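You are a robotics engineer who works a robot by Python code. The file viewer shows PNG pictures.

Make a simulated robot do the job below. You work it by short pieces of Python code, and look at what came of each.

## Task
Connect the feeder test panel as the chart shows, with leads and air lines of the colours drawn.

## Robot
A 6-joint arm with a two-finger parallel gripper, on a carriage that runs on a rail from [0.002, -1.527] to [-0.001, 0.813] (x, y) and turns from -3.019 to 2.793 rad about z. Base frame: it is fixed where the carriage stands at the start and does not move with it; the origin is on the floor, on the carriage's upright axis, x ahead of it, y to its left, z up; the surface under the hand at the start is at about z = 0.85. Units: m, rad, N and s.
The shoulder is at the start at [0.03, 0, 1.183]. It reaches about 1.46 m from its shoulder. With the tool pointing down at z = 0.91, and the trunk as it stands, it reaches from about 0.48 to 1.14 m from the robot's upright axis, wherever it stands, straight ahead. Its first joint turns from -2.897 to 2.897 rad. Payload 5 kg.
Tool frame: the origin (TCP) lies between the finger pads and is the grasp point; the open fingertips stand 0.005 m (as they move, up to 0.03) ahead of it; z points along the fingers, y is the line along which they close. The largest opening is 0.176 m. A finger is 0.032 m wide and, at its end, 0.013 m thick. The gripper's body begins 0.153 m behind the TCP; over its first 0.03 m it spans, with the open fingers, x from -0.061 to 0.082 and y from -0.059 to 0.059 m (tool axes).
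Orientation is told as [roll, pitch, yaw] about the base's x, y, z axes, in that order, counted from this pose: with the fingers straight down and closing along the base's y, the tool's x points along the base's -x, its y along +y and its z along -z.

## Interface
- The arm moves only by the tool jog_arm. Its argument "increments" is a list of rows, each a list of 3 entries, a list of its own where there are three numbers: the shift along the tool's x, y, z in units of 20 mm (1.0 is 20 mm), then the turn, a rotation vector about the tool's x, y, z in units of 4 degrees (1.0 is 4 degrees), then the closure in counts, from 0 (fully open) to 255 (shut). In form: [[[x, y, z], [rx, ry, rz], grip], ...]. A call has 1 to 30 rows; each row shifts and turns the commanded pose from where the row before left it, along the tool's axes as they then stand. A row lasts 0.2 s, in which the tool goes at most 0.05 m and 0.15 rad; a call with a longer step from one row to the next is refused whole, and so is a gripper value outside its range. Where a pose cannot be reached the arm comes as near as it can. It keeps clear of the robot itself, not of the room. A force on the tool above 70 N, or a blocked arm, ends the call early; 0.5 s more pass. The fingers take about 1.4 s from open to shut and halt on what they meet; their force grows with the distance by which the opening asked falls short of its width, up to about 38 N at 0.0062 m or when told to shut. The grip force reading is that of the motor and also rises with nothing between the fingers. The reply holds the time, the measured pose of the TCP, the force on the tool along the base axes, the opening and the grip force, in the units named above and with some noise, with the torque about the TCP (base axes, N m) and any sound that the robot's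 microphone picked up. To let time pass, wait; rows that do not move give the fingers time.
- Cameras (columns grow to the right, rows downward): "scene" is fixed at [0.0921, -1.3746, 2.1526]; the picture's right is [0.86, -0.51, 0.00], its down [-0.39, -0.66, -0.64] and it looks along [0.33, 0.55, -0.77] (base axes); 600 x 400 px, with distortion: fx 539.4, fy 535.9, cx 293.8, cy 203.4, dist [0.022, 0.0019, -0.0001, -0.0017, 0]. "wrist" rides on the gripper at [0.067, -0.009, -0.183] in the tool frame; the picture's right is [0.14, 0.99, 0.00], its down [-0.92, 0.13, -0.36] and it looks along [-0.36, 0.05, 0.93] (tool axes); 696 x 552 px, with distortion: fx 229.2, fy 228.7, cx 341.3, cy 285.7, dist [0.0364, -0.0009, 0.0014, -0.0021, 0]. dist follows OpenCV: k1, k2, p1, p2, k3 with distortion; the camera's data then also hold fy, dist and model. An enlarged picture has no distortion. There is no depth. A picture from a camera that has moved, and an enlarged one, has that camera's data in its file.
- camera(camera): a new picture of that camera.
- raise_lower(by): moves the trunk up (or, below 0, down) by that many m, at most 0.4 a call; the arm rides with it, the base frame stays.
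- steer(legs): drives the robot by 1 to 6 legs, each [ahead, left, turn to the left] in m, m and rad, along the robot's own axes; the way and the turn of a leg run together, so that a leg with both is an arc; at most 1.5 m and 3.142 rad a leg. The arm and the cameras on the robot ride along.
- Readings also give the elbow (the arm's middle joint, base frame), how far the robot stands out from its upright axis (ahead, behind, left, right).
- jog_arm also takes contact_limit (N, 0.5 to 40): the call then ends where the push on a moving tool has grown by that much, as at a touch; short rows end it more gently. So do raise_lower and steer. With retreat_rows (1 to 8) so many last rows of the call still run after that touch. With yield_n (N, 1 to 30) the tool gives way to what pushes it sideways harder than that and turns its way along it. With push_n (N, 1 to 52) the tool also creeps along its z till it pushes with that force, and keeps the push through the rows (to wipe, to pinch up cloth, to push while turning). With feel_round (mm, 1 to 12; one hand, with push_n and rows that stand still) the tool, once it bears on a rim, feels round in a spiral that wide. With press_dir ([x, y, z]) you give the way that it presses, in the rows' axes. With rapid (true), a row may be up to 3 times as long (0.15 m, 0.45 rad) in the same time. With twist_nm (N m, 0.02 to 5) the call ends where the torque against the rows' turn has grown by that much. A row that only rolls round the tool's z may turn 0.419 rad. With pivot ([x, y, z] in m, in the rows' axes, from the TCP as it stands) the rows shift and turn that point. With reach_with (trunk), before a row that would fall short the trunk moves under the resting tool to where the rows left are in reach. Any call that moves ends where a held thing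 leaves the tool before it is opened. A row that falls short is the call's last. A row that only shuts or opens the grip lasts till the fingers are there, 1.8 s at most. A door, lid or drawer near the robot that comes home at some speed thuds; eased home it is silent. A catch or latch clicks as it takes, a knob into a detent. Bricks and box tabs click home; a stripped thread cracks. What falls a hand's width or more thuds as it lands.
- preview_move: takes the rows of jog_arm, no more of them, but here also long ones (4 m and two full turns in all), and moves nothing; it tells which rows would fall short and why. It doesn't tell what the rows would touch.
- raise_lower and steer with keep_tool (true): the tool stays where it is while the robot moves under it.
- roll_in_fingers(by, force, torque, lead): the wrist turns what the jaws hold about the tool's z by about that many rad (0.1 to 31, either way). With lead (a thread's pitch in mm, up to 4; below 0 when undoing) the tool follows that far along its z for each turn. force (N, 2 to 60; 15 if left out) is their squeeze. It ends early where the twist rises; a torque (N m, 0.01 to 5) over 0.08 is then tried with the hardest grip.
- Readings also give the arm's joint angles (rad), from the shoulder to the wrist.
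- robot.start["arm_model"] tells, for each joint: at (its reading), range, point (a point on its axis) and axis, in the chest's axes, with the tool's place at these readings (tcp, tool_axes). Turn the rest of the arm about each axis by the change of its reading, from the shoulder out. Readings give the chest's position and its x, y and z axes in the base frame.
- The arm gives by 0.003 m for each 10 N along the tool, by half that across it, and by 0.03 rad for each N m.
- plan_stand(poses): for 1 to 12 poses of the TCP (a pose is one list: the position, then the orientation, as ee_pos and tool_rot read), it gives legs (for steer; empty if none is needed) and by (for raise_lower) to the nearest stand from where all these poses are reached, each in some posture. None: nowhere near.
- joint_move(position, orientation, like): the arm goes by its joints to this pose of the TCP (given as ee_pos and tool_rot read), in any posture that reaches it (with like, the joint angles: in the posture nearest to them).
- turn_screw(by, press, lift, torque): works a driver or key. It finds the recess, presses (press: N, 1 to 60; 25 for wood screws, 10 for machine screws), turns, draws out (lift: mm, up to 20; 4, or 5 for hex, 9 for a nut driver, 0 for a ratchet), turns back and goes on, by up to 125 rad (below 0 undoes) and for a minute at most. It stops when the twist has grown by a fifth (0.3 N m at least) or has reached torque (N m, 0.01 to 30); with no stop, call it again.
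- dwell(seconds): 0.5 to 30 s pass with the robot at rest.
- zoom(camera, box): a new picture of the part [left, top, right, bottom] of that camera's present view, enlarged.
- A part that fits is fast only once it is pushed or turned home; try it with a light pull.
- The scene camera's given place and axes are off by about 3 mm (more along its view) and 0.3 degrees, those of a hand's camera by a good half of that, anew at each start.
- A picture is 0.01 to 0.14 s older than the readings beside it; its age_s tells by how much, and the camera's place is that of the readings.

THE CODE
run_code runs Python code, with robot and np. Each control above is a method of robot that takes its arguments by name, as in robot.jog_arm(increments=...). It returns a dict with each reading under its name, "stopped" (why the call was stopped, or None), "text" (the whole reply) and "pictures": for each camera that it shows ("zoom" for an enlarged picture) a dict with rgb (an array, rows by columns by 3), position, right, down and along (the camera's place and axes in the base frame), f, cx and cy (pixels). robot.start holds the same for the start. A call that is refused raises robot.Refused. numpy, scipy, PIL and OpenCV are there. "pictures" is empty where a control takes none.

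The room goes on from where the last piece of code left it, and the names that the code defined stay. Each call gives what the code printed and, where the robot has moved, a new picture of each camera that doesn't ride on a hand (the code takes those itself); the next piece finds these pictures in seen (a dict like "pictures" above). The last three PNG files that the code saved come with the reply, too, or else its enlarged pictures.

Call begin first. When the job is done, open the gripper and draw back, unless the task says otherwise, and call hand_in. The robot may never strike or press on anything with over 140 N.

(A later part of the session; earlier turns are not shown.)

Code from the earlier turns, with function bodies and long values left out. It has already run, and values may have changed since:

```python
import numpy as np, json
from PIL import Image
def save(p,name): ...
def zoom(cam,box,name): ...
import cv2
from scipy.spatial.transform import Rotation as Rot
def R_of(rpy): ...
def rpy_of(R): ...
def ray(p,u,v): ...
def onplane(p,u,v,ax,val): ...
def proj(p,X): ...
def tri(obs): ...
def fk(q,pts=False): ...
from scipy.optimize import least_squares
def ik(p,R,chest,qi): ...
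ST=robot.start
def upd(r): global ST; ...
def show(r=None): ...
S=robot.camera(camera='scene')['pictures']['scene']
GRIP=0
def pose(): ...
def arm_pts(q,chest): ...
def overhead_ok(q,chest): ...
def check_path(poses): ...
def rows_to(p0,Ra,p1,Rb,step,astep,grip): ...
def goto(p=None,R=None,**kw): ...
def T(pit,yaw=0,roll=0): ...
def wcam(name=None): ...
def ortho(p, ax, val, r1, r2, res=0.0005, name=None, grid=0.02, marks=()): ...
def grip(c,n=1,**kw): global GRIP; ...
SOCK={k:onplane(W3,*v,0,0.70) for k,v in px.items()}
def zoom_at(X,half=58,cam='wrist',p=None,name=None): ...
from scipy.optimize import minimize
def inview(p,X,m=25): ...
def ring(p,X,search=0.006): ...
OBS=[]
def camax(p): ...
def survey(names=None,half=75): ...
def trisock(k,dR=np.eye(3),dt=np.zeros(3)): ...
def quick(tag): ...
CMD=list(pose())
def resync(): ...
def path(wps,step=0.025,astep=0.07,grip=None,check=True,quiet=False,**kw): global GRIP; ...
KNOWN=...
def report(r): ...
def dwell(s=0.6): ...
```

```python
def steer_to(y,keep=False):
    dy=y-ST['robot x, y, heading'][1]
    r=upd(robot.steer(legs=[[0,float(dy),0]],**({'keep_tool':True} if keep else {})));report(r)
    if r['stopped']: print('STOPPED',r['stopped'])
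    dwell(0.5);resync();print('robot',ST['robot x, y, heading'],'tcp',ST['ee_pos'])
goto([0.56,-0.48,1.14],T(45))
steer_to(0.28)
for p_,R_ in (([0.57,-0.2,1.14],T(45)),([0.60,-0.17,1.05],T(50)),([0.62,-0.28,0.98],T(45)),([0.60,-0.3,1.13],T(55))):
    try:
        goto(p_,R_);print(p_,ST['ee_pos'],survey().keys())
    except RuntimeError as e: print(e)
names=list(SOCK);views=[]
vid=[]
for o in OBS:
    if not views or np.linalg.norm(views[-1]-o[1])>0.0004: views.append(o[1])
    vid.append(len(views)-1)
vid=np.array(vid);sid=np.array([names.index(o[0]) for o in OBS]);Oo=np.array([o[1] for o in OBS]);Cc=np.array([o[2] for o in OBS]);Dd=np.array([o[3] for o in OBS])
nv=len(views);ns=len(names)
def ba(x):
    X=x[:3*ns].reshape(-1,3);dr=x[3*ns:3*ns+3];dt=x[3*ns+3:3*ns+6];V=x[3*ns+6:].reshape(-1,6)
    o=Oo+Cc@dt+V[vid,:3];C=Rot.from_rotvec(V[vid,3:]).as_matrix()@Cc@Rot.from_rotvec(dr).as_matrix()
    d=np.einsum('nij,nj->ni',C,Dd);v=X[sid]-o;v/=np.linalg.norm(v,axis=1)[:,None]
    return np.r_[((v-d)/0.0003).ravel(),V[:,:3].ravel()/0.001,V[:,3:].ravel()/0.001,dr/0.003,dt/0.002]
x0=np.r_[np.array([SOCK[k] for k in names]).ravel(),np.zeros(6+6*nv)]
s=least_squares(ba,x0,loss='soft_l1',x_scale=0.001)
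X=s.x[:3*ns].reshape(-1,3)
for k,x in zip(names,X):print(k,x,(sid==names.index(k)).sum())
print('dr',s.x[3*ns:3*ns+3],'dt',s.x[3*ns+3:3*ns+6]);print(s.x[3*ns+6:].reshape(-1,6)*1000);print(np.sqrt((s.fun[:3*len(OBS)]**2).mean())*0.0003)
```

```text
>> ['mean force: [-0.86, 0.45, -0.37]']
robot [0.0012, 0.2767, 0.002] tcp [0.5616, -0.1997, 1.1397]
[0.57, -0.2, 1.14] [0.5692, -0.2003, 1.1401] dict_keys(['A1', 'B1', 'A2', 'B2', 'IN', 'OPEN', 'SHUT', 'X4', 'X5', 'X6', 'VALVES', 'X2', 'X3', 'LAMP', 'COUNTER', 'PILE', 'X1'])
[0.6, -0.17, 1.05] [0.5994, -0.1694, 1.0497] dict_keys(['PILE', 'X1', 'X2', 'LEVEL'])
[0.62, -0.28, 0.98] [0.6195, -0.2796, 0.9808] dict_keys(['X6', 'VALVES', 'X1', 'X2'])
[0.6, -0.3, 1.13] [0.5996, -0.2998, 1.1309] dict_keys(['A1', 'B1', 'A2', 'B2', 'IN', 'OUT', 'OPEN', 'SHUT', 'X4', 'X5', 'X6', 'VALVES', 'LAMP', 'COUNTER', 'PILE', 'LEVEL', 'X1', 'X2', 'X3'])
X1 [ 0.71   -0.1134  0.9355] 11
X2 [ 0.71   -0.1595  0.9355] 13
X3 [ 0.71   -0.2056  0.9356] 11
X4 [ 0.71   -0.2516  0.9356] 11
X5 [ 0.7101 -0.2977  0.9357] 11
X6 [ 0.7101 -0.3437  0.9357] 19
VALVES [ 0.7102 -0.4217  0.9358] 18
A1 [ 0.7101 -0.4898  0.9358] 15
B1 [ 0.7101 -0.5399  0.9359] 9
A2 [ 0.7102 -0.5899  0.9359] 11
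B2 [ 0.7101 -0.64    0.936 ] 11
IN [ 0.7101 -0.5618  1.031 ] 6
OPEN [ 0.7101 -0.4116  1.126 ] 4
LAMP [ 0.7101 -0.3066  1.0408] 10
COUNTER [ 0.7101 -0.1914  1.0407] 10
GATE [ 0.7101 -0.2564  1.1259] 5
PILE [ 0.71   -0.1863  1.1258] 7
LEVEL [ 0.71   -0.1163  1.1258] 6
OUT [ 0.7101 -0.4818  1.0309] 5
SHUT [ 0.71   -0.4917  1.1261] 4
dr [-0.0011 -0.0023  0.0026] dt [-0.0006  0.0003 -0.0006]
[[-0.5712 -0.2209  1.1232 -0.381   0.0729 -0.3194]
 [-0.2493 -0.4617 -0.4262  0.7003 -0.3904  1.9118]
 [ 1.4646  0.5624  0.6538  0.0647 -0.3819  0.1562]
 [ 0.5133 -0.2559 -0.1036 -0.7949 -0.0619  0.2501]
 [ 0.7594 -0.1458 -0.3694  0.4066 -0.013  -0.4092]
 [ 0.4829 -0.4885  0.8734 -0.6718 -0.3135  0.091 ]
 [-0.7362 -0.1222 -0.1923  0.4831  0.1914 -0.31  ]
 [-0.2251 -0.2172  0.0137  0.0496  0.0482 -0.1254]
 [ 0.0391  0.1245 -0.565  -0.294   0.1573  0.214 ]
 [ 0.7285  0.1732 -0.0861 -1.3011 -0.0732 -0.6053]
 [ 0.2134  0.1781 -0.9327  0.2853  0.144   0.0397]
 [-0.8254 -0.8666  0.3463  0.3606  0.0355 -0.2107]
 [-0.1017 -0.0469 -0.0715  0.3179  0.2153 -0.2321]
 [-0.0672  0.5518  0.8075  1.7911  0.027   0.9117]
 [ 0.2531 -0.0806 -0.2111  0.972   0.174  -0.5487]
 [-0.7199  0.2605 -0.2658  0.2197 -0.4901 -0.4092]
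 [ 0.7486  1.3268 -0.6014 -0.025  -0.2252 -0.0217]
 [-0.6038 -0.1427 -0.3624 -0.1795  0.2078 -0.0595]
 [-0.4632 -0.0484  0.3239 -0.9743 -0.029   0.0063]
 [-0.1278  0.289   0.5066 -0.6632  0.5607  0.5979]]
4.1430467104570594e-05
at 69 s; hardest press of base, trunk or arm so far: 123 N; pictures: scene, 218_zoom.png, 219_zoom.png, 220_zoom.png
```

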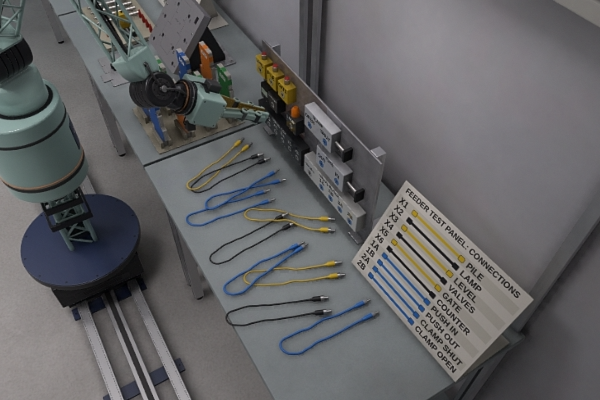

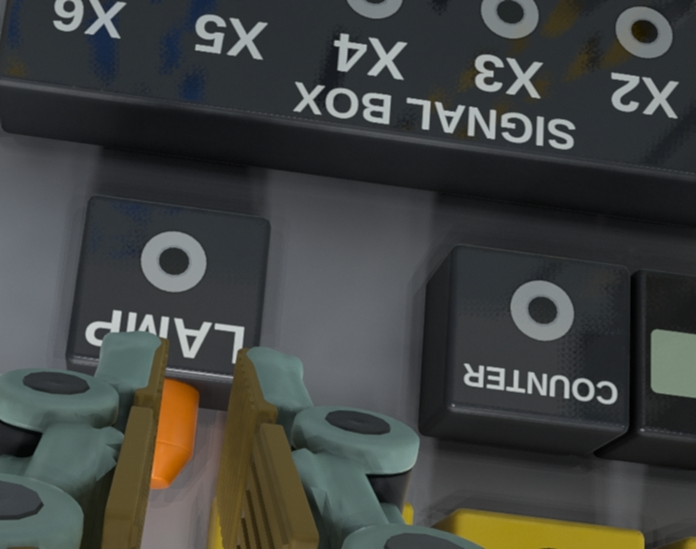

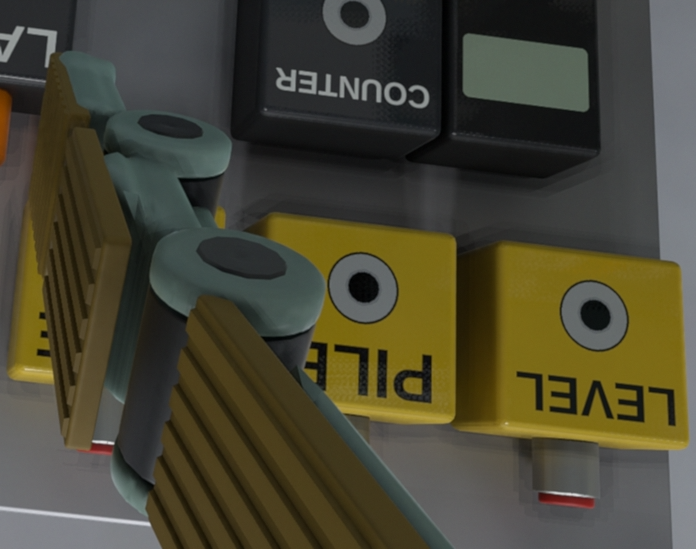

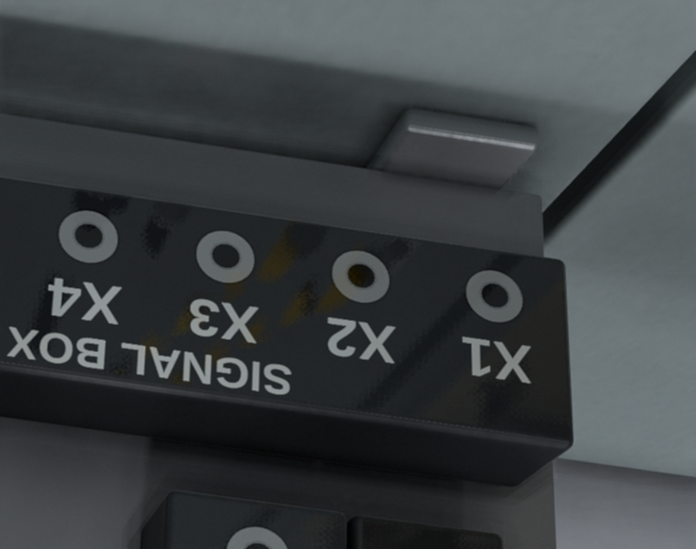

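```python
SOCK={k:x.copy() for k,x in zip(names,X)};DR=Rot.from_rotvec(s.x[3*ns:3*ns+3]).as_matrix();DT=s.x[3*ns+3:3*ns+6].copy()
KNOWN=KNOWN+('mean force',)
Cs=[];cs=[]
for i in range(12):
    r=dwell(0.5);p=robot.camera(camera='wrist')['pictures']['wrist'];pp,R=pose();Cs.append(R.T@camax(p));cs.append(R.T@(p['position']-pp))
CT=Rot.from_matrix(np.array(Cs)).mean().as_matrix();cT=np.mean(cs,0);print(CT,cT,np.std(cs,0))
def fix(p):
    if 'fixed' in p: return p
    p=dict(p);C=camax(p);p['Rt']=C@CT.T;p['pt']=p['position']-p['Rt']@cT
    p['position']=p['position']+C@DT;C=C@DR;p['right'],p['down'],p['along']=C.T;p['fixed']=1
    return p
def wcam(name=None):
    p=fix(robot.camera(camera='wrist')['pictures']['wrist'])
    if name: save(p,name)
    return p
def zoom_at(X,half=58,cam='wrist',p=None,name=None):
    p=p or (wcam() if cam=='wrist' else S)
    u,v=proj(p,X)[0];h,w=p['rgb'].shape[:2];hv=half*h/w
    u=np.clip(u,half,w-half);v=np.clip(v,hv,h-hv)
    z=robot.zoom(camera=cam,box=[float(u-half),float(v-hv),float(u+half),float(v+hv)])['pictures']['zoom']
    if cam=='wrist': z=fix(z)
    if name: save(z,name)
    return z
goto([0.60,-0.26,0.97],T(20),grip=205);dwell()
w=wcam('a.png')
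Za=zoom_at([0.635,-0.22,0.858],p=w);ortho(Za,2,0.858,(-0.26,-0.18),(0.60,0.68),0.0001,'b.png',0.01)
Zb=zoom_at([0.635,-0.32,0.858],p=w);ortho(Zb,2,0.857,(-0.36,-0.28),(0.60,0.68),0.0001,'c.png',0.01);
```

```text
[[ 0.1372 -0.9228 -0.3599]
 [ 0.9905  0.1283  0.0487]
 [ 0.0013 -0.3632  0.9317]] [ 0.0674 -0.0095 -0.1821] [0. 0. 0.]
at 78 s; hardest press of base, trunk or arm so far: 123 N; pictures: scene, a.png, b.png, c.png
```

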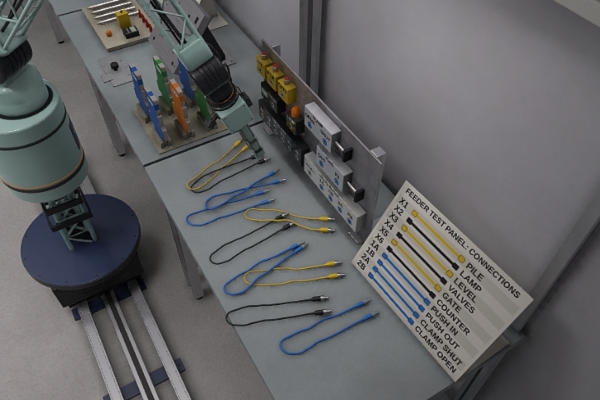

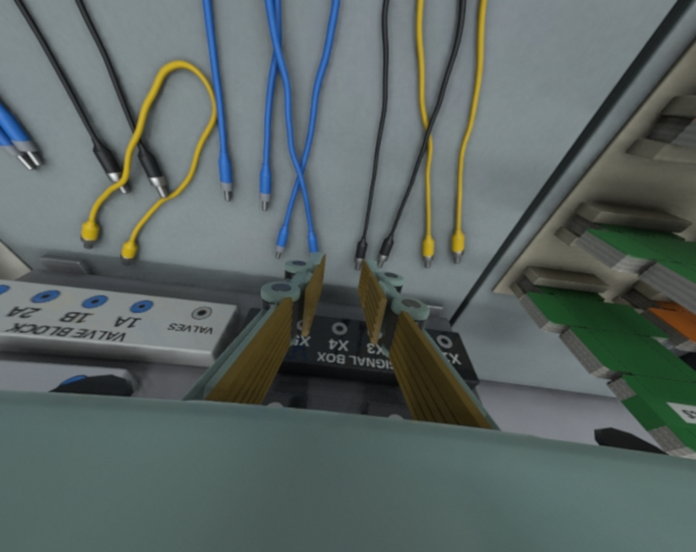

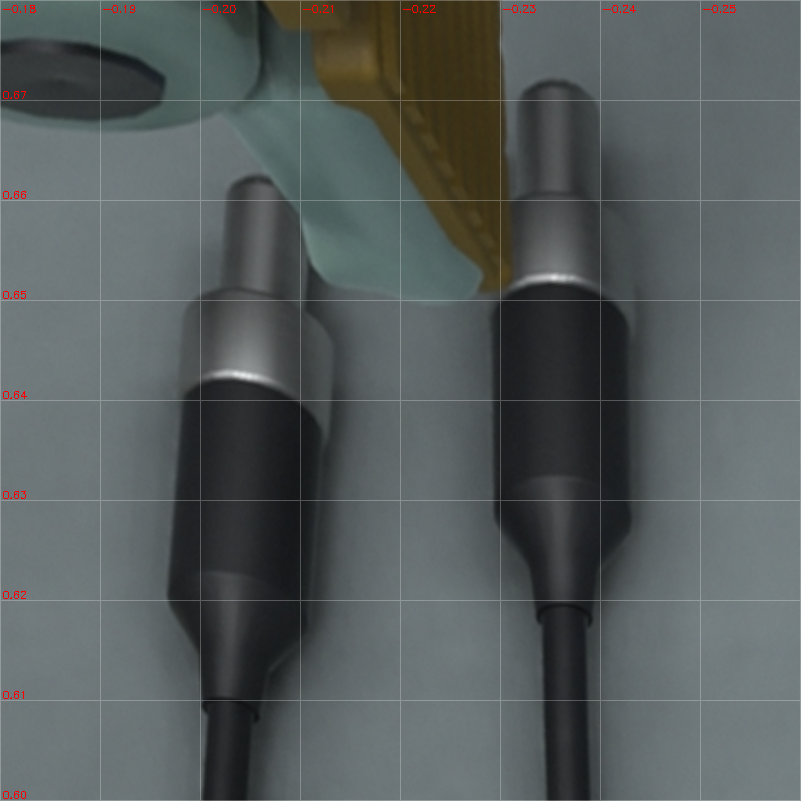

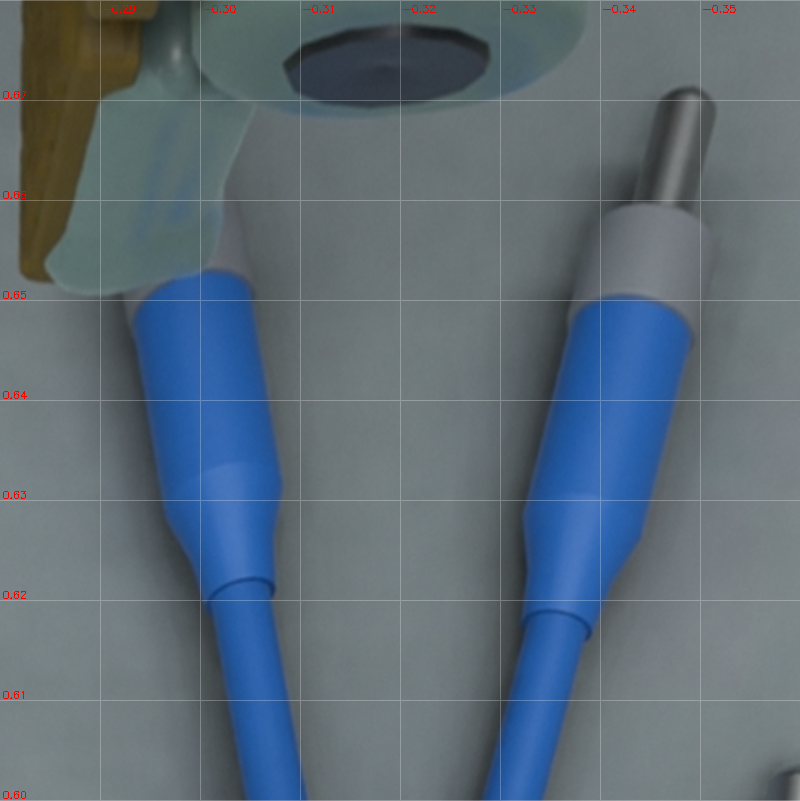

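```python
CT=Rot.from_matrix(np.array([[0.1369,-0.923,-0.3598],[0.9906,0.1275,0.0499],[0,-0.3631,0.9317]])).as_matrix();cT=np.array([0.067,-0.0093,-0.1828])
grip(222);dwell();show()
w=wcam();zf=zoom_at(w['pt']+w['Rt']@[0.005,0,0.02],p=w,name='a.png')
im=zf['rgb'].copy()
for sy in (-1,1):
    for zt in (0.0,0.01,0.02,0.025,0.03):
        for xt in (0.016,-0.016):
            u,v=proj(zf,w['pt']+w['Rt']@[xt,sy*ST['gripper_width']/2,zt])[0];cv2.circle(im,(int(u),int(v)),2,(255,0,0) if xt>0 else (0,255,0),-1)
Image.fromarray(im).save('a.png')
S=robot.camera(camera='scene')['pictures']['scene']
ortho(S,2,0.851,(-1.35,0.35),(0.2,1.0),0.0016,'b.png',0.1);
```

```text
t 79.6 p [0.6019, -0.2604, 0.9707] rot [-0.001, -0.349, 0.005] F [0.0, 0.3, 0.2] w 0.0228 gf 0.0 q [0.871, 0.653, 0.0, 1.957, -2.402, -0.398, 1.602] stop None
at 80 s; hardest press of base, trunk or arm so far: 123 N; pictures: scene, a.png, b.png
```

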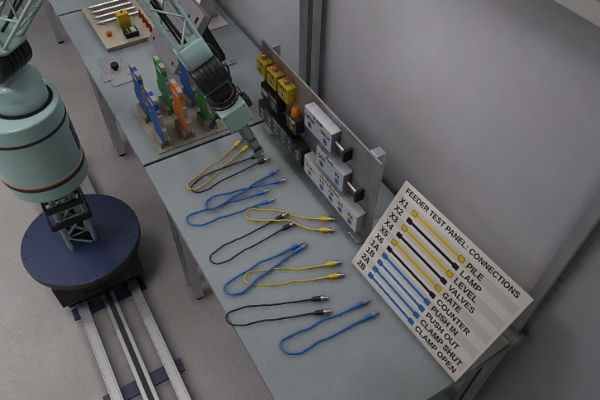

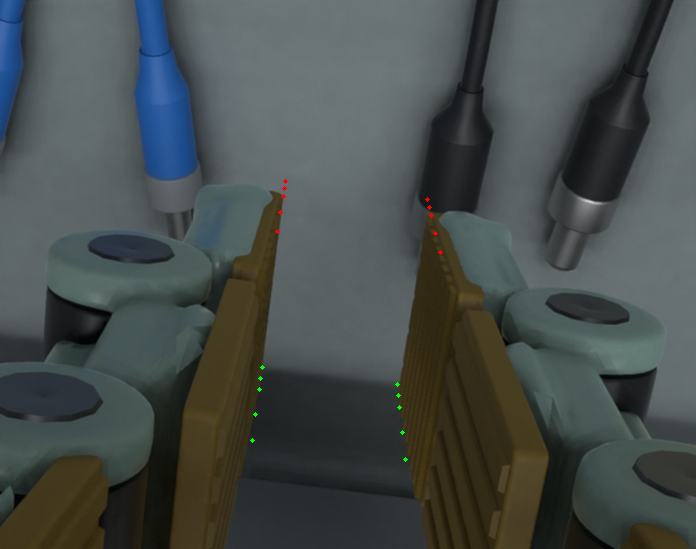

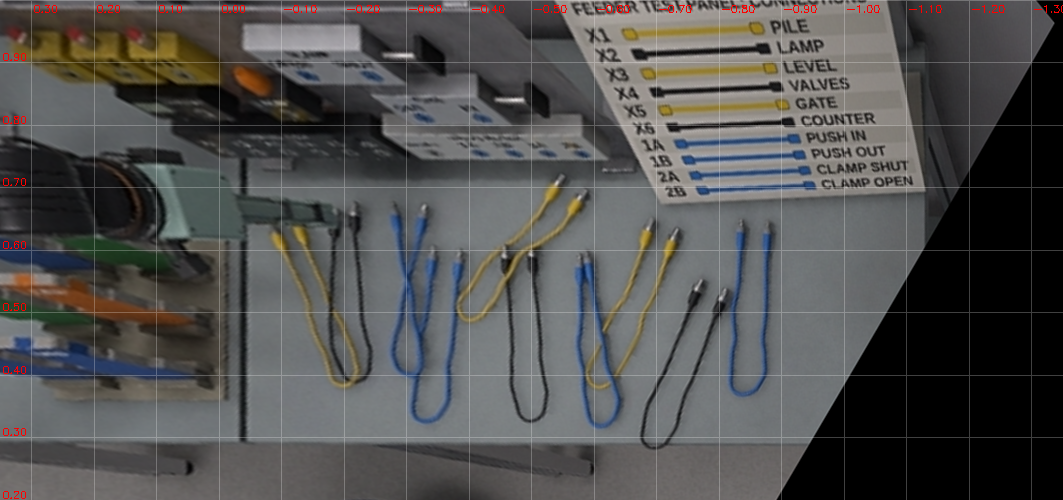

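```python
goto([0.62,-0.42,0.97],T(45));goto([0.65,-0.42,0.895],T(45));dwell();show()
r=goto([0.65,-0.42,0.868],step=0.002,contact_limit=3);print(r['text'])
dwell();show();w=wcam();print(w['pt'])
goto([0.65,-0.42,0.92],T(45),step=0.01);dwell();show()
```

```text
t 83.2 p [0.6513, -0.4217, 0.8967] rot [0.002, -0.789, 0.0] F [-0.7, 0.5, 0.6] w 0.0228 gf 0.2 q [1.072, 0.929, 0.0, 1.744, -1.593, -0.672, 0.691] stop None
STOPPED: stopped in row 9: the force on the tool changed by as much as was asked; the commanded pose now lies on the row's line, as far along as the tool got
clock: 85.5
ee_pos: [0.6522, -0.4213, 0.8819]
tool_rot: [0.002, -0.789, 0.0]
contact_force: [0.8, 0.2, -0.5]
wrist_torque: [-0.07, -0.02, -0.02]
gripper_width: 0.0228
gripper_force: 0.0
joint angles: [1.072, 0.946, 0.0, 1.744, -1.573, -0.672, 0.663]
elbow: [0.297, -0.205, 1.5226]
joints allow a turn about the tool's z of: [2.269, -3.665]
trunk travel left (down, up): [-0.144, 0.206]
robot x, y, heading: [-0.0019, 0.2817, 0.007]
stands out: [0.68, 0.247, 0.764, 2.037]
chest position: [-0.0006, 0.2793, 1.1764]
chest axes: [[1.0, 0.0034, 0.0], [-0.0034, 1.0, 0.0], [0.0, 0.0, 1.0]]
hardest press of base, trunk or arm so far: 123 N
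stops so far: 1
stopped in row 9: the force on the tool changed by as much as was asked; the commanded pose now lies on the row's line, as far along as the tool got
t 86.2 p [0.6522, -0.4213, 0.8819] rot [0.002, -0.789, 0.0] F [0.4, 0.8, 1.1] w 0.0228 gf 0.1 q [1.072, 0.946, 0.0, 1.744, -1.573, -0.672, 0.663] stop None
[ 0.6514 -0.421   0.8814]
t 88.0 p [0.6474, -0.4206, 0.9193] rot [0.001, -0.79, 0.001] F [-0.3, 1.6, 0.0] w 0.0228 gf 0.1 q [1.075, 0.897, 0.0, 1.752, -1.625, -0.674, 0.73] stop None
at 88 s; hardest press of base, trunk or arm so far: 123 N; pictures: scene
```

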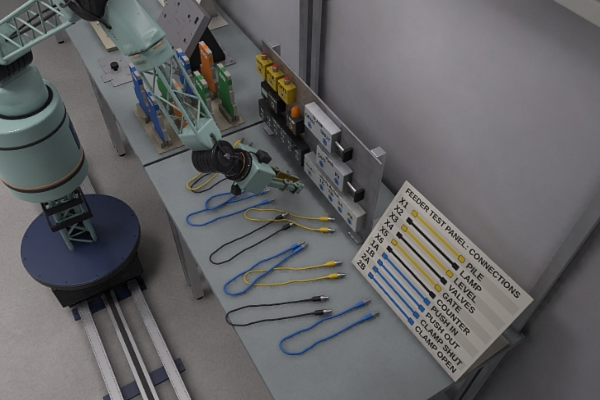

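```python
def mf(s=0.7):
    r=dwell(s);return np.array(r.get('mean force',r['contact_force']),float)
goto([0.65,-0.42,0.886],T(45),step=0.008)
for zc in np.arange(0.884,0.872,-0.001):
    goto([0.65,-0.42,zc]);f=mf();print(round(zc,4),ST['ee_pos'],f)
    if f[2]>4: break
goto([0.65,-0.42,0.93],T(45),step=0.01);dwell();show()
```

```text
0.884 [0.6502, -0.4213, 0.8829] [0.12 0.13 0.02]
0.883 [0.649, -0.4204, 0.8828] [ 0.33 -0.22  0.3 ]
0.882 [0.6485, -0.4197, 0.8813] [-0.19 -0.42 -0.09]
0.881 [0.6485, -0.4197, 0.881] [ 0.45 -0.1   2.98]
0.88 [0.6484, -0.4197, 0.881] [0.58 0.53 5.3 ]
t 96.9 p [0.6488, -0.4193, 0.9298] rot [0.001, -0.789, 0.001] F [-0.5, 0.4, -1.0] w 0.0228 gf 0.0 q [1.073, 0.885, 0.0, 1.752, -1.641, -0.675, 0.749] stop None
at 97 s; hardest press of base, trunk or arm so far: 123 N; pictures: scene
```

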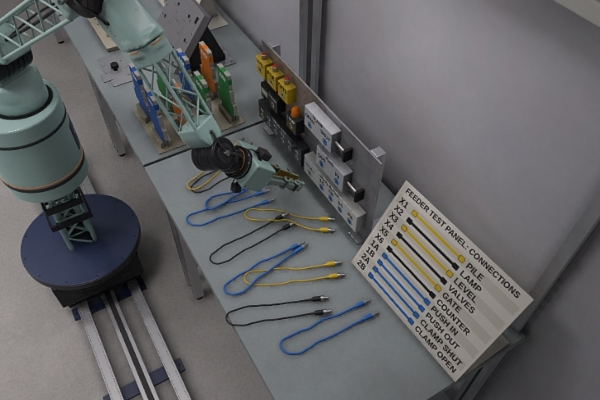

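```python
# profile: list of (s0,r0,s1,r1), s measured back from the tip end
DIM={'e':dict(rt=.004,lt=.013,rn=.0075,ln=.022,rb=.007,lb=.042,re=.0029,le=.053),
     'a':dict(rt=.003,lt=.013,rn=.0062,ln=.022,rb=.006,lb=.042,re=.0036,le=.053)}
def prof(d):
    return [(0.0006,d['rt'],d['lt'],d['rt']),(d['lt'],d['rn'],d['ln'],d['rn']),(d['ln'],d['rb'],d['lb'],d['rb']),(d['lb'],d['rb'],d['lb']+0.45*(d['le']-d['lb']),d['re']+0.35*(d['rb']-d['re'])),(d['lb']+0.45*(d['le']-d['lb']),d['re']+0.35*(d['rb']-d['re']),d['le'],d['re'])]
def axis_of(yaw,pit): return np.array([np.cos(yaw)*np.cos(pit),np.sin(yaw)*np.cos(pit),np.sin(pit)])
def pj(p,X):
    X=X-p['position'];z=X@p['along'];return np.stack([X@p['right']/z*p['f']+p['cx'],X@p['down']/z*p['f']+p['cy']],-1)
TH=np.linspace(0,2*np.pi,40,endpoint=False)
def edge_pts(p,tip,a,d):
    o=p['position'];v=o-tip;e1=v-a*(v@a);D=np.linalg.norm(e1);e1/=D;e2=np.cross(a,e1);P=[];Tn=[]
    for s0,r0,s1,r1 in prof(d)[:3]:
        s=np.linspace(s0+0.0008,s1-0.0008,12);c=r0/D;sn=np.sqrt(1-c*c)
        for sg in(-1,1):
            P.append(tip-s[:,None]*a+r0*(c*e1+sg*sn*e2));Tn.append(np.tile(a,(12,1)))
    cir=np.cos(TH)[:,None]*e1+np.sin(TH)[:,None]*e2;tg=-np.sin(TH)[:,None]*e1+np.cos(TH)[:,None]*e2
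    for s,r in ((0.0003,d['rt']-0.0002),(d['lt'],d['rn']),(d['ln'],d['rb']),(d['le'],d['re'])):
        P.append(tip-s*a+r*cir);Tn.append(tg)
    return np.vstack(P),np.vstack(Tn)
def visible(p,P,tip,a,d,fw=None):
    o=p['position'];u=o-P;u/=np.linalg.norm(u,axis=1)[:,None]
    Q=P[:,None]+u[:,None]*np.arange(0.0008,0.06,0.0005)[None,:,None]-tip
    s=-Q@a;r=np.linalg.norm(Q+s[...,None]*a,axis=-1);ins=np.zeros(s.shape,bool)
    for s0,r0,s1,r1 in prof(d):
        if s0==d['lt']: r0=r1=r0
        ins|=(s>s0)&(s<s1)&(r<r0+(r1-r0)*(s-s0)/(s1-s0)-0.00015)
    vis=~ins.any(1)
    if fw is not None:
        Q=(P[:,None]+u[:,None]*np.arange(0.0,0.2,0.001)[None,:,None]-p['pt'])@p['Rt']
        occ=(np.abs(Q[...,1])>fw/2-0.0009)&(np.abs(Q[...,1])<fw/2+np.where(Q[...,2]>-0.005,0.015,0.03))&(np.abs(Q[...,0])<np.where(Q[...,2]>-0.005,0.0172,0.02))&(Q[...,2]<0.026)
        vis&=~occ.any(1)
    uv=pj(p,P);h,w=p['rgb'].shape[:2]
    return vis&(uv[:,0]>3)&(uv[:,0]<w-4)&(uv[:,1]>3)&(uv[:,1]<h-4)
def grads(p,sig):
    key=('g',sig)
    if key not in p:
        im=np.sqrt(p['rgb'].astype('f4'))*16;im=cv2.GaussianBlur(im,(0,0),sig)
        p[key]=(cv2.Sobel(im,cv2.CV_32F,1,0)/8*sig,cv2.Sobel(im,cv2.CV_32F,0,1)/8*sig)
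    return p[key]
def bil(G,uv):
    u=np.clip(uv[:,0],0,G.shape[1]-1.001);v=np.clip(uv[:,1],0,G.shape[0]-1.001);i=v.astype(int);j=u.astype(int);a=(u-j)[:,None];b=(v-i)[:,None]
    return (G[i,j]*(1-a)+G[i,j+1]*a)*(1-b)+(G[i+1,j]*(1-a)+G[i+1,j+1]*a)*b
def escore(p,tip,a,d,vis,sig):
    P,Tn=edge_pts(p,tip,a,d);P=P[vis];Tn=Tn[vis];uv=pj(p,P);t=pj(p,P+Tn*1e-4)-uv;t/=np.linalg.norm(t,axis=1)[:,None]+1e-12
    gx,gy=grads(p,sig);g=np.linalg.norm(bil(gx,uv)*(-t[:,1:2])+bil(gy,uv)*t[:,0:1],axis=1)
    return (g/(g+12)).mean()
def overlay(p,tip,a,d,fw=None,im=None,col=(255,0,0)):
    im=p['rgb'].copy() if im is None else im;P,_=edge_pts(p,tip,a,d);vis=visible(p,P,tip,a,d,fw)
    for u,v in pj(p,P[vis]): cv2.circle(im,(int(round(u*16)),int(round(v*16))),14,col,-1,cv2.LINE_AA,4)
    return im
def nm(f,x0,st):
    x0=np.array(x0,float);st=np.array(st,float)
    r=minimize(lambda z:f(x0+z*st),np.zeros(len(x0)),method='Nelder-Mead',options=dict(xatol=0.02,fatol=1e-4,maxfev=250*len(x0),initial_simplex=np.vstack([np.zeros(len(x0)),np.eye(len(x0))])))
    return x0+r.x*st,r.fun
TABLE=0.851
def fit_table(p,x,y,yaw,kind,fw=None,rng=0.004,zc=None):
    d=DIM[kind];zc=zc or TABLE+d['rn']   # x,y: centre of the coloured body
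    def mk(v): a=axis_of(v[2],0);return np.array([v[0],v[1],zc])+a*0.032,a
    v=np.array([x,y,yaw]);sc=p['f']/np.linalg.norm(p['position']-[x,y,zc])/1000
    vis=visible(p,edge_pts(p,*mk(v),d)[0],*mk(v),d,fw);s1=round(max(1.5,0.7*sc),1);s2=round(max(1.0,0.25*sc),1)
    c=[(-escore(p,*mk(v+[i,j,k]),d,vis,s1),i,j,k) for i in np.arange(-rng,rng+1e-6,0.001) for j in np.arange(-rng,rng+1e-6,0.001) for k in (-0.14,-0.07,0,0.07,0.14)]
    c.sort();best=None
    for cc in c[:4]:
        u=v+cc[1:];vis=visible(p,edge_pts(p,*mk(u),d)[0],*mk(u),d,fw)
        for sg in (s1,s2): u,f=nm(lambda u:-escore(p,*mk(u),d,vis,sg),u,[.0005,.0005,.02])
        if best is None or f<best[1]: best=(u,f)
    return best[0],-best[1],mk(best[0])
def crop(im,p,X,r=130,sc=1):
    u,v=pj(p,np.array(X));u=int(u);v=int(v);im=cv2.copyMakeBorder(im,r,r,r,r,cv2.BORDER_CONSTANT)
    c=im[max(v,0):v+2*r,max(u,0):u+2*r];c=cv2.resize(c,(int(2*r*sc),int(2*r*sc)),interpolation=cv2.INTER_CUBIC);return c[::-1,::-1]
VW=[]
for p_,R_ in (([0.60,-0.27,0.93],T(45)),([0.70,-0.27,0.97],None)):
    if R_ is None: p_=[0.665,-0.27,0.98];R_=T(15)
    if len(VW)==0: p_=[0.62,-0.27,0.96]
    goto(p_,R_,grip=100);dwell(1);w=wcam()
    VW.append((zoom_at([0.645,-0.236,0.858],p=w),zoom_at([0.645,-0.343,0.858],p=w)))
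ims=[]
for za,zb in VW:
    for z,ini,k in ((za,(0.638,-0.236,0.0),'e'),(zb,(0.636,-0.340,-0.22),'a')):
        u,sc,(tip,a)=fit_table(z,*ini,k);print(k,u,sc);ims.append(crop(overlay(z,tip,a,DIM[k]),z,tip-a*0.026,150,1.2))
Image.fromarray(np.hstack(ims)).save('a.png')
```

```text
e [ 0.6391 -0.2348  0.0117] 0.37574674790880613
a [ 0.6389 -0.3401 -0.2444] 0.3418798278441914
e [ 0.6376 -0.2352  0.0254] 0.3688763528454339
a [ 0.6371 -0.3391 -0.2507] 0.3538292547383192
at 103 s; hardest press of base, trunk or arm so far: 123 N; pictures: scene, a.png
```

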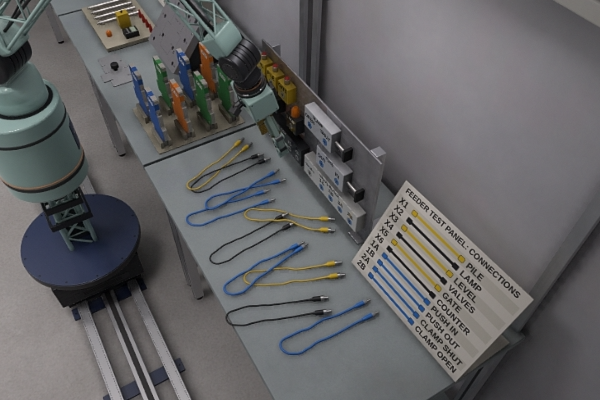

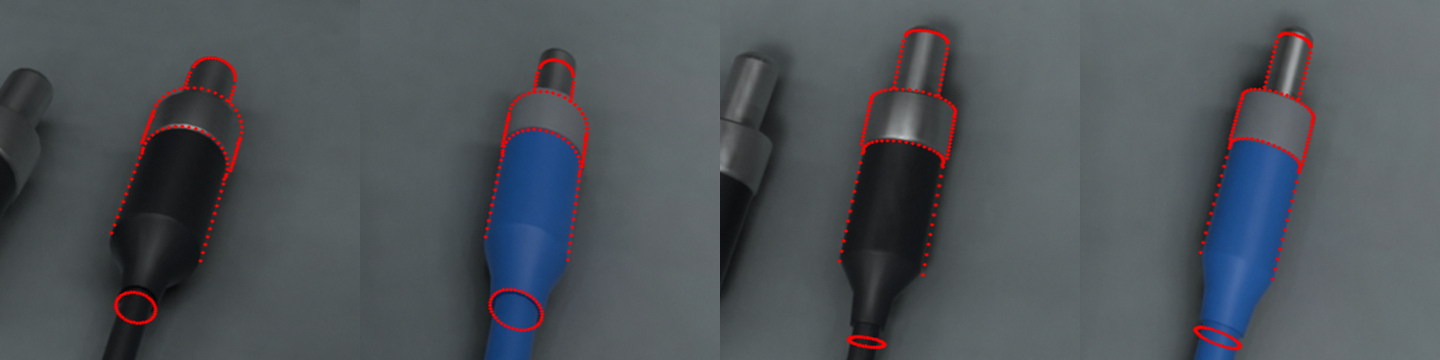

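```python
ims=[];FIT={}
for j,k,ini in ((0,'e',[0.638,-0.235,0.8585,0.02,0]),(1,'a',[0.638,-0.3395,0.857,-0.247,0])):
    keys=['rt','lt','rn','ln','rb','re','le'];d0=dict(DIM[k]);best=None
    def mk(v):
        d=dict(d0);d.update(zip(keys,v[7:]));d['lb']=d['ln']+0.020;a=axis_of(v[3],v[4]);t=np.array(v[:3])+a*(d['ln']+0.010)
        return [t,t+[v[5],v[6],0]],a,d
    for lt,le in ((0.014,0.0525),(0.015,0.053),(0.016,0.054),(0.013,0.0515)):
        v=np.array(ini+[0,0,d0['rt'],lt,d0['rn']-0.0002,lt+0.009,d0['rb']-0.0001,d0['re'],le])
        for sg in (4.0,2.0,1.2,1.2):
            t,a,d=mk(v);vis=[visible(VW[i][j],edge_pts(VW[i][j],t[i],a,d)[0],t[i],a,d) for i in (0,1)]
            def f(v):
                t,a,d=mk(v);return -sum(escore(VW[i][j],t[i],a,d,vis[i],sg) for i in (0,1))+0.01*((v[5]/0.001)**2+(v[6]/0.002)**2)
            r=minimize(lambda z:f(v+z*np.array([.3,.3,.3,10,10,.3,.3]+[.2]*7)/1000),np.zeros(14),method='Powell',options=dict(xtol=0.02,ftol=1e-4,maxfev=1200),bounds=[(-5,5)]*14)
            if r.fun<f(v): v=v+r.x*np.array([.3,.3,.3,10,10,.3,.3]+[.2]*7)/1000
        print(k,round(f(v),3),v)
        if best is None or f(v)<best[0]: best=(f(v),v)
    t,a,d=mk(best[1]);FIT[k]=d
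    for i in (0,1): ims.append(crop(overlay(VW[i][j],t[i],a,d),VW[i][j],t[i]-a*0.026,150,1.2))
Image.fromarray(np.hstack(ims)).save('a.png')
```

```text
e -0.898 [ 0.6382 -0.2348  0.8591  0.0099  0.0121 -0.0003 -0.0003  0.004   0.0137  0.0072  0.0221  0.0067  0.0029  0.051 ]
e -0.899 [ 0.6379 -0.2349  0.8593  0.01    0.0112 -0.0001 -0.0003  0.004   0.0137  0.0072  0.0221  0.0067  0.0029  0.0509]
e -0.899 [ 0.6381 -0.2348  0.8592  0.0103  0.0115 -0.0002 -0.0003  0.004   0.0137  0.0072  0.022   0.0067  0.0029  0.051 ]
e -0.898 [ 0.6383 -0.2348  0.8589  0.0093  0.0141 -0.0004 -0.0003  0.004   0.0137  0.0072  0.0221  0.0067  0.0029  0.0509]
a -0.825 [ 0.6368 -0.3394  0.8588 -0.236   0.0877 -0.0003  0.0005  0.0029  0.0132  0.0054  0.0224  0.006   0.0036  0.0511]
a -0.826 [ 0.6366 -0.3394  0.8589 -0.2361  0.0868 -0.0002  0.0005  0.0029  0.0132  0.0054  0.0224  0.0059  0.0036  0.0511]
a -0.826 [ 0.6367 -0.3394  0.8589 -0.2364  0.0863 -0.0003  0.0005  0.0029  0.0132  0.0054  0.0225  0.006   0.0036  0.0511]
a -0.824 [ 0.6369 -0.3395  0.8586 -0.2361  0.088  -0.0004  0.0006  0.0029  0.0132  0.0054  0.0225  0.006   0.0036  0.0511]
at 103 s; hardest press of base, trunk or arm so far: 123 N; pictures: a.png
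```

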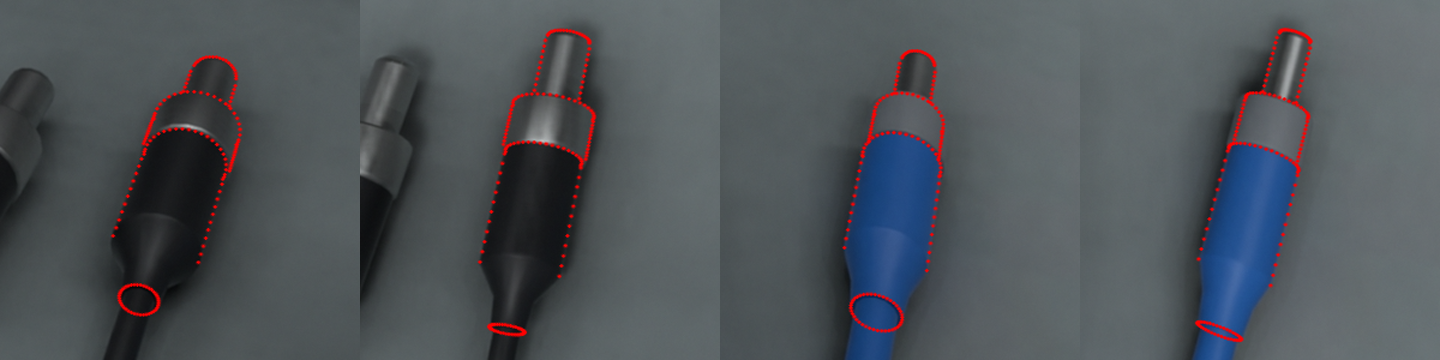

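```python
DIM['e']=dict(rt=.004,lt=.0137,rn=.0072,ln=.0221,rb=.0067,lb=.042,re=.0029,le=.051)
DIM['a']=dict(rt=.00295,lt=.0135,rn=.0060,ln=.0223,rb=.0059,lb=.042,re=.0036,le=.0511)
TABLE=0.852;TILT=40;ZG=0.8816;SG=0.044
def counts(wd): return int(round(np.interp(wd,[0,0.0135,0.0228,0.0375,0.0726,0.1758],[255,235,222,200,150,0])))
def fit_table(p,x,y,yaw,kind,fw=None,rng=0.004,zc=None,yr=(-0.14,-0.07,0,0.07,0.14)):
    d=DIM[kind];zc=zc or TABLE+d['rn']
    def mk(v): a=axis_of(v[2],v[3]);return np.array([v[0],v[1],zc+abs(v[3])*0.01])+a*0.032,a
    v=np.array([x,y,yaw,0]);sc=p['f']/np.linalg.norm(p['position']-[x,y,zc])/1000
    vis=visible(p,edge_pts(p,*mk(v),d)[0],*mk(v),d,fw);s1=round(max(1.5,0.7*sc),1);s2=round(max(1.0,0.25*sc),1)
    c=[(-escore(p,*mk(v+[i,j,k,0]),d,vis,s1),i,j,k,0) for i in np.arange(-rng,rng+1e-6,0.0013) for j in np.arange(-rng,rng+1e-6,0.001) for k in yr]
    c.sort();best=None
    for cc in c[:5]:
        u=v+cc[1:];vis=visible(p,edge_pts(p,*mk(u),d)[0],*mk(u),d,fw)
        for sg in (s1,s2): u,f=nm(lambda u:-escore(p,*mk(u),d,vis,sg)+0.3*u[3]**2,u,[.0005,.0005,.02,.02])
        if best is None or f<best[1]: best=(u,f)
    return best[0],-best[1],mk(best[0])
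def grasp_pose(u,tilt=None):
    tilt=tilt or TILT;t=np.radians(tilt)
    front=0.016*np.cos(t)+0.025*np.sin(t);low=0.016*np.sin(t)+0.025*np.cos(t)
    h=axis_of(u[2],0);p=np.array([u[0],u[1],0])-h*(0.0157+front-0.032);p[2]=TABLE+0.0002+low
    return p,T(tilt,np.degrees(u[2]))
PK={}
def look_plug(u,kind,rng=0.005,name='a.png',**kw):
    dwell(0.8);w=wcam();z=zoom_at([u[0],u[1],0.859],p=w)
    u2,sc,(tip,a)=fit_table(z,u[0],u[1],u[2],kind,fw=ST['gripper_width'],rng=rng,**kw)
    im=overlay(z,tip,a,DIM[kind],ST['gripper_width'])[::-1,::-1]
    if name: Image.fromarray(im).save(name)
    print('plug',u2,'score',round(sc,3));PK.update(u=u2,kind=kind,tip=tip,a=a,z=z,w=w,im=im,sc=sc);return u2
def hover(u,kind,wd=0.026,h=0.05,safe=1.0,rng=0.006,name='a.png'):
    p,R=grasp_pose(u);c=CMD[0];zs=max(safe,p[2]+h)
    path([([c[0],c[1],max(c[2],zs)],None),([p[0],p[1],zs],R),(p+[0,0,h],R)],grip=counts(wd))
    return look_plug(u,kind,rng,name)
u=hover([0.607,-0.114,np.radians(22)],'e');show()
```

```text
plug [ 0.6005 -0.1201  0.4203 -0.2279] score 0.431
t 106.6 p [0.5932, -0.1191, 0.9312] rot [0.001, -0.691, 0.381] F [0.3, 0.1, -0.5] w 0.0262 gf 0.1 q [0.918, 0.717, 0.0, 2.213, -1.56, -0.661, 0.337] stop None
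at 107 s; hardest press of base, trunk or arm so far: 123 N; pictures: scene, a.png
```

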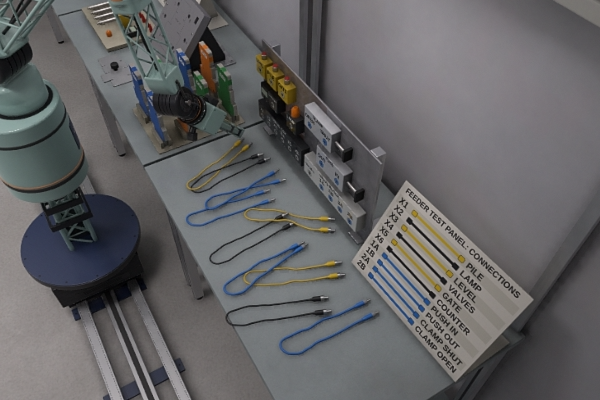

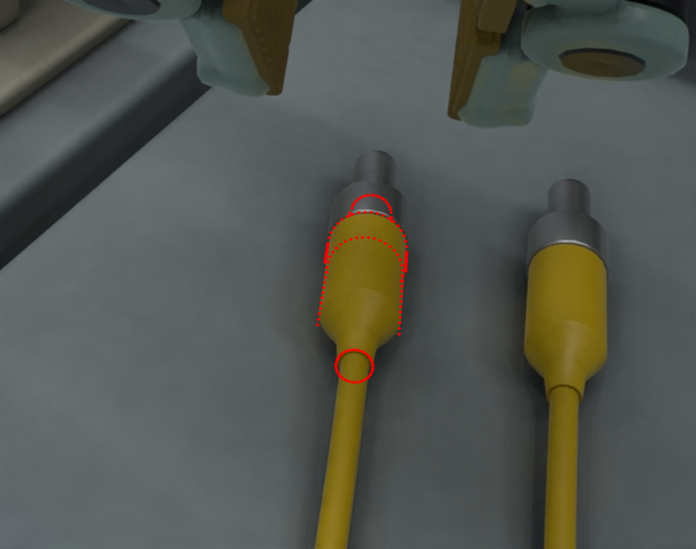

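```python
def cmask(p,col):
    key=('m',col)
    if key not in p:
        im=cv2.GaussianBlur(p['rgb'].astype('f4'),(0,0),1);r,g,b=im[...,0],im[...,1],im[...,2];sm=r+g+b+10
        if col=='y': m=np.clip(((r+g)/2-b)/sm*6-0.4,0,1)*np.clip((g/(r+1)-0.66)*12,0,1)
        elif col=='b': m=np.clip((b-r)/sm*6-0.4,0,1)
        else:
            ref=np.percentile(im.mean(2),75);m=np.clip((0.62*ref-im.mean(2))/(0.2*ref),0,1)*np.clip(1.8-np.abs(r-b)/sm*10,0,1)
        p[key]=m[...,None].astype('f4')
    return p[key]
def rscore(p,tip,a,d,col):
    v=p['position']-tip;e1=v-a*(v@a);e1/=np.linalg.norm(e1);e2=np.cross(a,e1);th=np.radians([-35,0,35]);cir=np.cos(th)[:,None]*e1+np.sin(th)[:,None]*e2
    def m(ss,r): return bil(cmask(p,col),pj(p,(tip-np.array(ss)[:,None,None]*a+r*cir[None]).reshape(-1,3))).mean()
    return m(np.linspace(d['ln']+0.001,d['lb'],8),d['rb'])-m(np.linspace(d['lt']+0.002,d['ln']-0.001,4),d['rn'])
KIND={'y':'e','k':'e','b':'a'}
def fit_table(p,x,y,yaw,col,fw=None,rng=0.004,zc=None,yr=(-0.14,-0.07,0,0.07,0.14)):
    d=DIM[KIND[col]];zc=zc or TABLE+d['rn']
    def mk(v): a=axis_of(v[2],v[3]);return np.array([v[0],v[1],zc+abs(v[3])*0.01])+a*0.032,a
    v=np.array([x,y,yaw,0]);sc=p['f']/np.linalg.norm(p['position']-[x,y,zc])/1000
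    vis=visible(p,edge_pts(p,*mk(v),d)[0],*mk(v),d,fw);s1=round(max(1.5,0.7*sc),1);s2=round(max(1.0,0.25*sc),1)
    h=axis_of(yaw,0);n=np.array([-h[1],h[0],0])
    def F(u,vis,sg): t,a=mk(u);return -escore(p,t,a,d,vis,sg)-0.2*rscore(p,t,a,d,col)+1.0*u[3]**2
    c=[]
    for i in np.arange(-2*rng,2*rng+1e-6,0.002):
        for j in np.arange(-rng,rng+1e-6,0.001):
            for k in yr:
                u=v+np.r_[(h*i+n*j)[:2],k,0];c.append((F(u,vis,s1),tuple(u)))
    c.sort();best=None
    for cc in c[:5]:
        u=np.array(cc[1]);vis=visible(p,edge_pts(p,*mk(u),d)[0],*mk(u),d,fw)
        for sg in (s1,s2): u,f=nm(lambda u:F(u,vis,sg),u,[.0005,.0005,.02,.02])
        if best is None or f<best[1]: best=(u,f)
    return best[0],-best[1],mk(best[0])
def look_plug(u,col,rng=0.005,name='a.png',**kw):
    dwell(0.8);w=wcam();z=zoom_at([u[0],u[1],0.859],p=w);d=DIM[KIND[col]]
    u2,sc,(tip,a)=fit_table(z,u[0],u[1],u[2],col,fw=ST['gripper_width'],rng=rng,**kw)
    im=overlay(z,tip,a,d,ST['gripper_width'])[::-1,::-1]
    if name: Image.fromarray(im).save(name)
    print('plug',u2,'score',round(sc,3),'region',round(float(rscore(z,tip,a,d,col)),2));PK.update(u=u2,col=col,tip=tip,a=a,z=z,w=w,im=im,sc=sc);return u2
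u=look_plug([0.607,-0.114,np.radians(22)],'y',0.006)
```

```text
plug [ 0.6071 -0.117   0.4231  0.006 ] score 0.634 region 1.0
at 107 s; hardest press of base, trunk or arm so far: 123 N; pictures: scene, a.png
```

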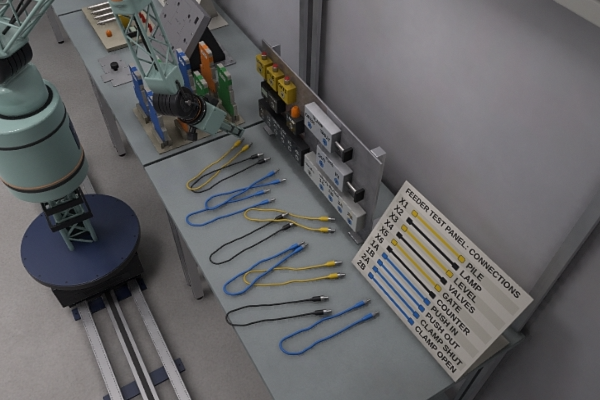

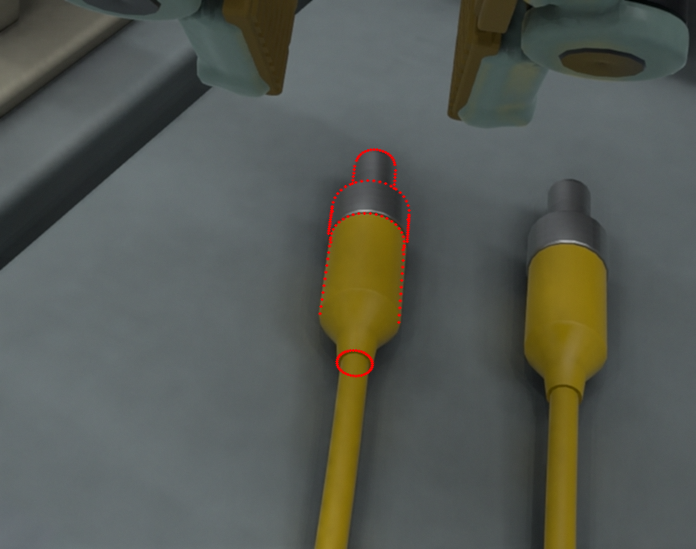

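```python
def relpose(w,p,R=None):
    return CMD[0]+(p-w['pt']),(CMD[1] if R is None else R@w['Rt'].T@CMD[1])
def descend(name='a.png',dz=0.0):
    col=PK['col'];u=PK['u'];p,R=grasp_pose(u);p=p+[0,0,dz]
    goto(*relpose(PK['w'],p+[0,0,0.013],R),step=0.012)
    u=look_plug(u,col,0.002,name,yr=(-0.04,0,0.04));p,R=grasp_pose(u);p=p+[0,0,dz];w=PK['w']
    print('offset in tool heading',T(0,np.degrees(u[2])).T@(p-w['pt']))
    q,Rq=relpose(w,p,R)
    if np.linalg.norm((p-w['pt'])[:2])>0.0012: goto([q[0],q[1],CMD[0][2]],Rq)
    r=goto(q-[0,0,0.0005],Rq,step=0.002,contact_limit=3,quiet=True)
    f=mf(0.6);print('down',ST['ee_pos'],'F',f,'touch',bool(r['stopped']))
    if f[2]>2.0: goto(CMD[0]+[0,0,0.0007]);print('eased',mf(0.5),ST['ee_pos'])
    return look_plug(u,col,0.002,name,yr=(-0.04,0,0.04))
descend();
w=PK['w'];print('tip in tool',w['Rt'].T@(PK['tip']-w['pt']),w['Rt'].T@PK['a'])
```

```text
plug [ 0.6059 -0.1178  0.4252  0.0075] score 0.648 region 1.0
offset in tool heading [0.     0.0001 0.0134]
down [0.5951, -0.1217, 0.8817] F [-0.14 -0.11  0.2 ] touch True
plug [ 0.6063 -0.1183  0.4257  0.0033] score 0.671 region 1.0
tip in tool [-0.018  -0.0002  0.0462] [-0.7661  0.0056  0.6427]
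at 113 s; hardest press of base, trunk or arm so far: 123 N; pictures: scene, a.png
```

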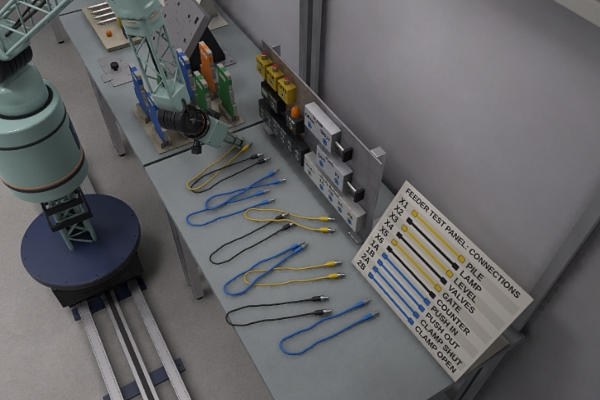

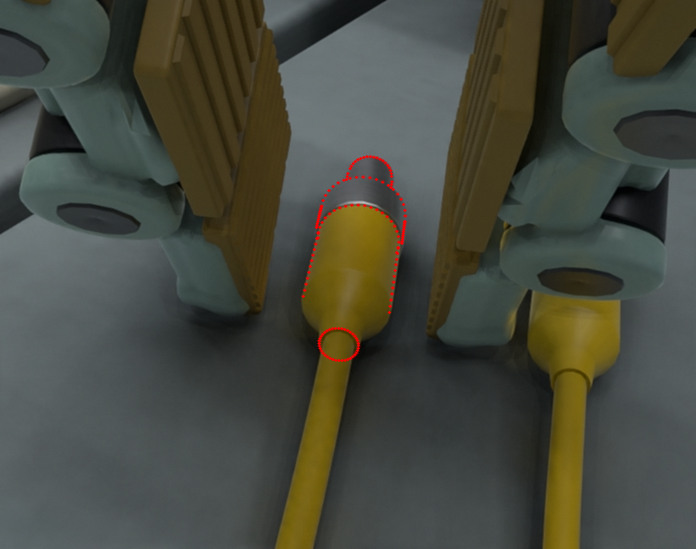

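```python
HAND={}
def fit_hand(name='a.png',w=None,wide=False,z=None):
    w=w or wcam();col=HAND['col'];d=DIM[KIND[col]];t0_,a0=HAND['tip'],HAND['a'];c0=t0_-a0*0.036
    z=z or zoom_at(w['pt']+w['Rt']@(t0_-a0*0.012),p=w);Rt,pt=z['Rt'],z['pt'];fw=2*d['rb']-0.0003
    vr=c0-cT;vr/=np.linalg.norm(vr);ey=np.array([0,1.,0]);eu=np.cross(vr,ey);eu/=np.linalg.norm(eu)
    def mkt(v):
        a=Rot.from_rotvec(ey*v[3]).apply(a0)+ey*v[4];a/=np.linalg.norm(a);return c0+eu*v[0]+ey*v[1]+vr*v[2]+a*0.036,a
    def mk(v): t,a=mkt(v);return pt+Rt@t,Rt@a
    def F(v,vis,sg): t,a=mk(v);return -escore(z,t,a,d,vis,sg)-0.2*rscore(z,t,a,d,col)+0.01*(v[2]/0.001)**2
    v=np.zeros(5);vis=visible(z,edge_pts(z,*mk(v),d)[0],*mk(v),d,fw)
    c=sorted((F(np.array([i,j,0,k,l]),vis,3.5),i,j,0,k,l) for i in np.arange(-3,3.1,0.75)/1000 for j in (-0.001,0,0.001) for k in (np.arange(-0.45,0.46,0.03) if wide else np.arange(-0.12,0.121,0.03)) for l in (-0.03,0,0.03))
    best=None
    for cc in c[:4]:
        v=np.array(cc[1:],float)
        for sg in (3.0,1.3):
            vis=visible(z,edge_pts(z,*mk(v),d)[0],*mk(v),d,fw);v,f=nm(lambda v:F(v,vis,sg),v,[.0004,.0003,.0004,.015,.015])
        if best is None or f<best[1]: best=(v,f)
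    v=best[0];t,a=mkt(v);tw,aw=mk(v);HAND.update(tip=t,a=a,w=w,z=z,tw=tw,aw=aw,sc=-best[1],dv=v)
    im=overlay(z,tw,aw,d,fw)[::-1,::-1];HAND['im']=im
    if name: Image.fromarray(im).save(name)
    print('hand: change',v,'tip',t,'world tip',tw,'yaw,pitch deg',np.degrees([np.arctan2(aw[1],aw[0]),np.arcsin(aw[2])]).round(1),'score',round(-best[1],3))
def close_lift(h=0.02,name='a.png'):
    w=PK['w'];t=w['Rt'].T@(PK['tip']-w['pt']);a=w['Rt'].T@PK['a'];t[1]=0;a[1]=0;a/=np.linalg.norm(a)
    HAND.update(col=PK['col'],tip=t,a=a)
    r=grip(255);report(r);f=mf(0.5);print('closed w',ST['gripper_width'],'gf',ST['gripper_force'],'F',f)
    goto(CMD[0]+[0,0,h],step=0.005);f=mf(0.6);print('lifted w',ST['gripper_width'],'F',f)
    fit_hand(name)
close_lift()
```

```text
closed w 0.0135 gf 37.6 F [-0.09 -0.19  0.41]
lifted w 0.0135 F [0.06 0.22 0.06]
hand: change [ 0.0002 -0.0001  0.0001  0.0022 -0.0031] tip [-0.0182 -0.0002  0.0462] world tip [ 0.6346 -0.1053  0.8792] yaw,pitch deg [23.9  0.1] score 0.674
at 116 s; hardest press of base, trunk or arm so far: 123 N; pictures: scene, a.png
```

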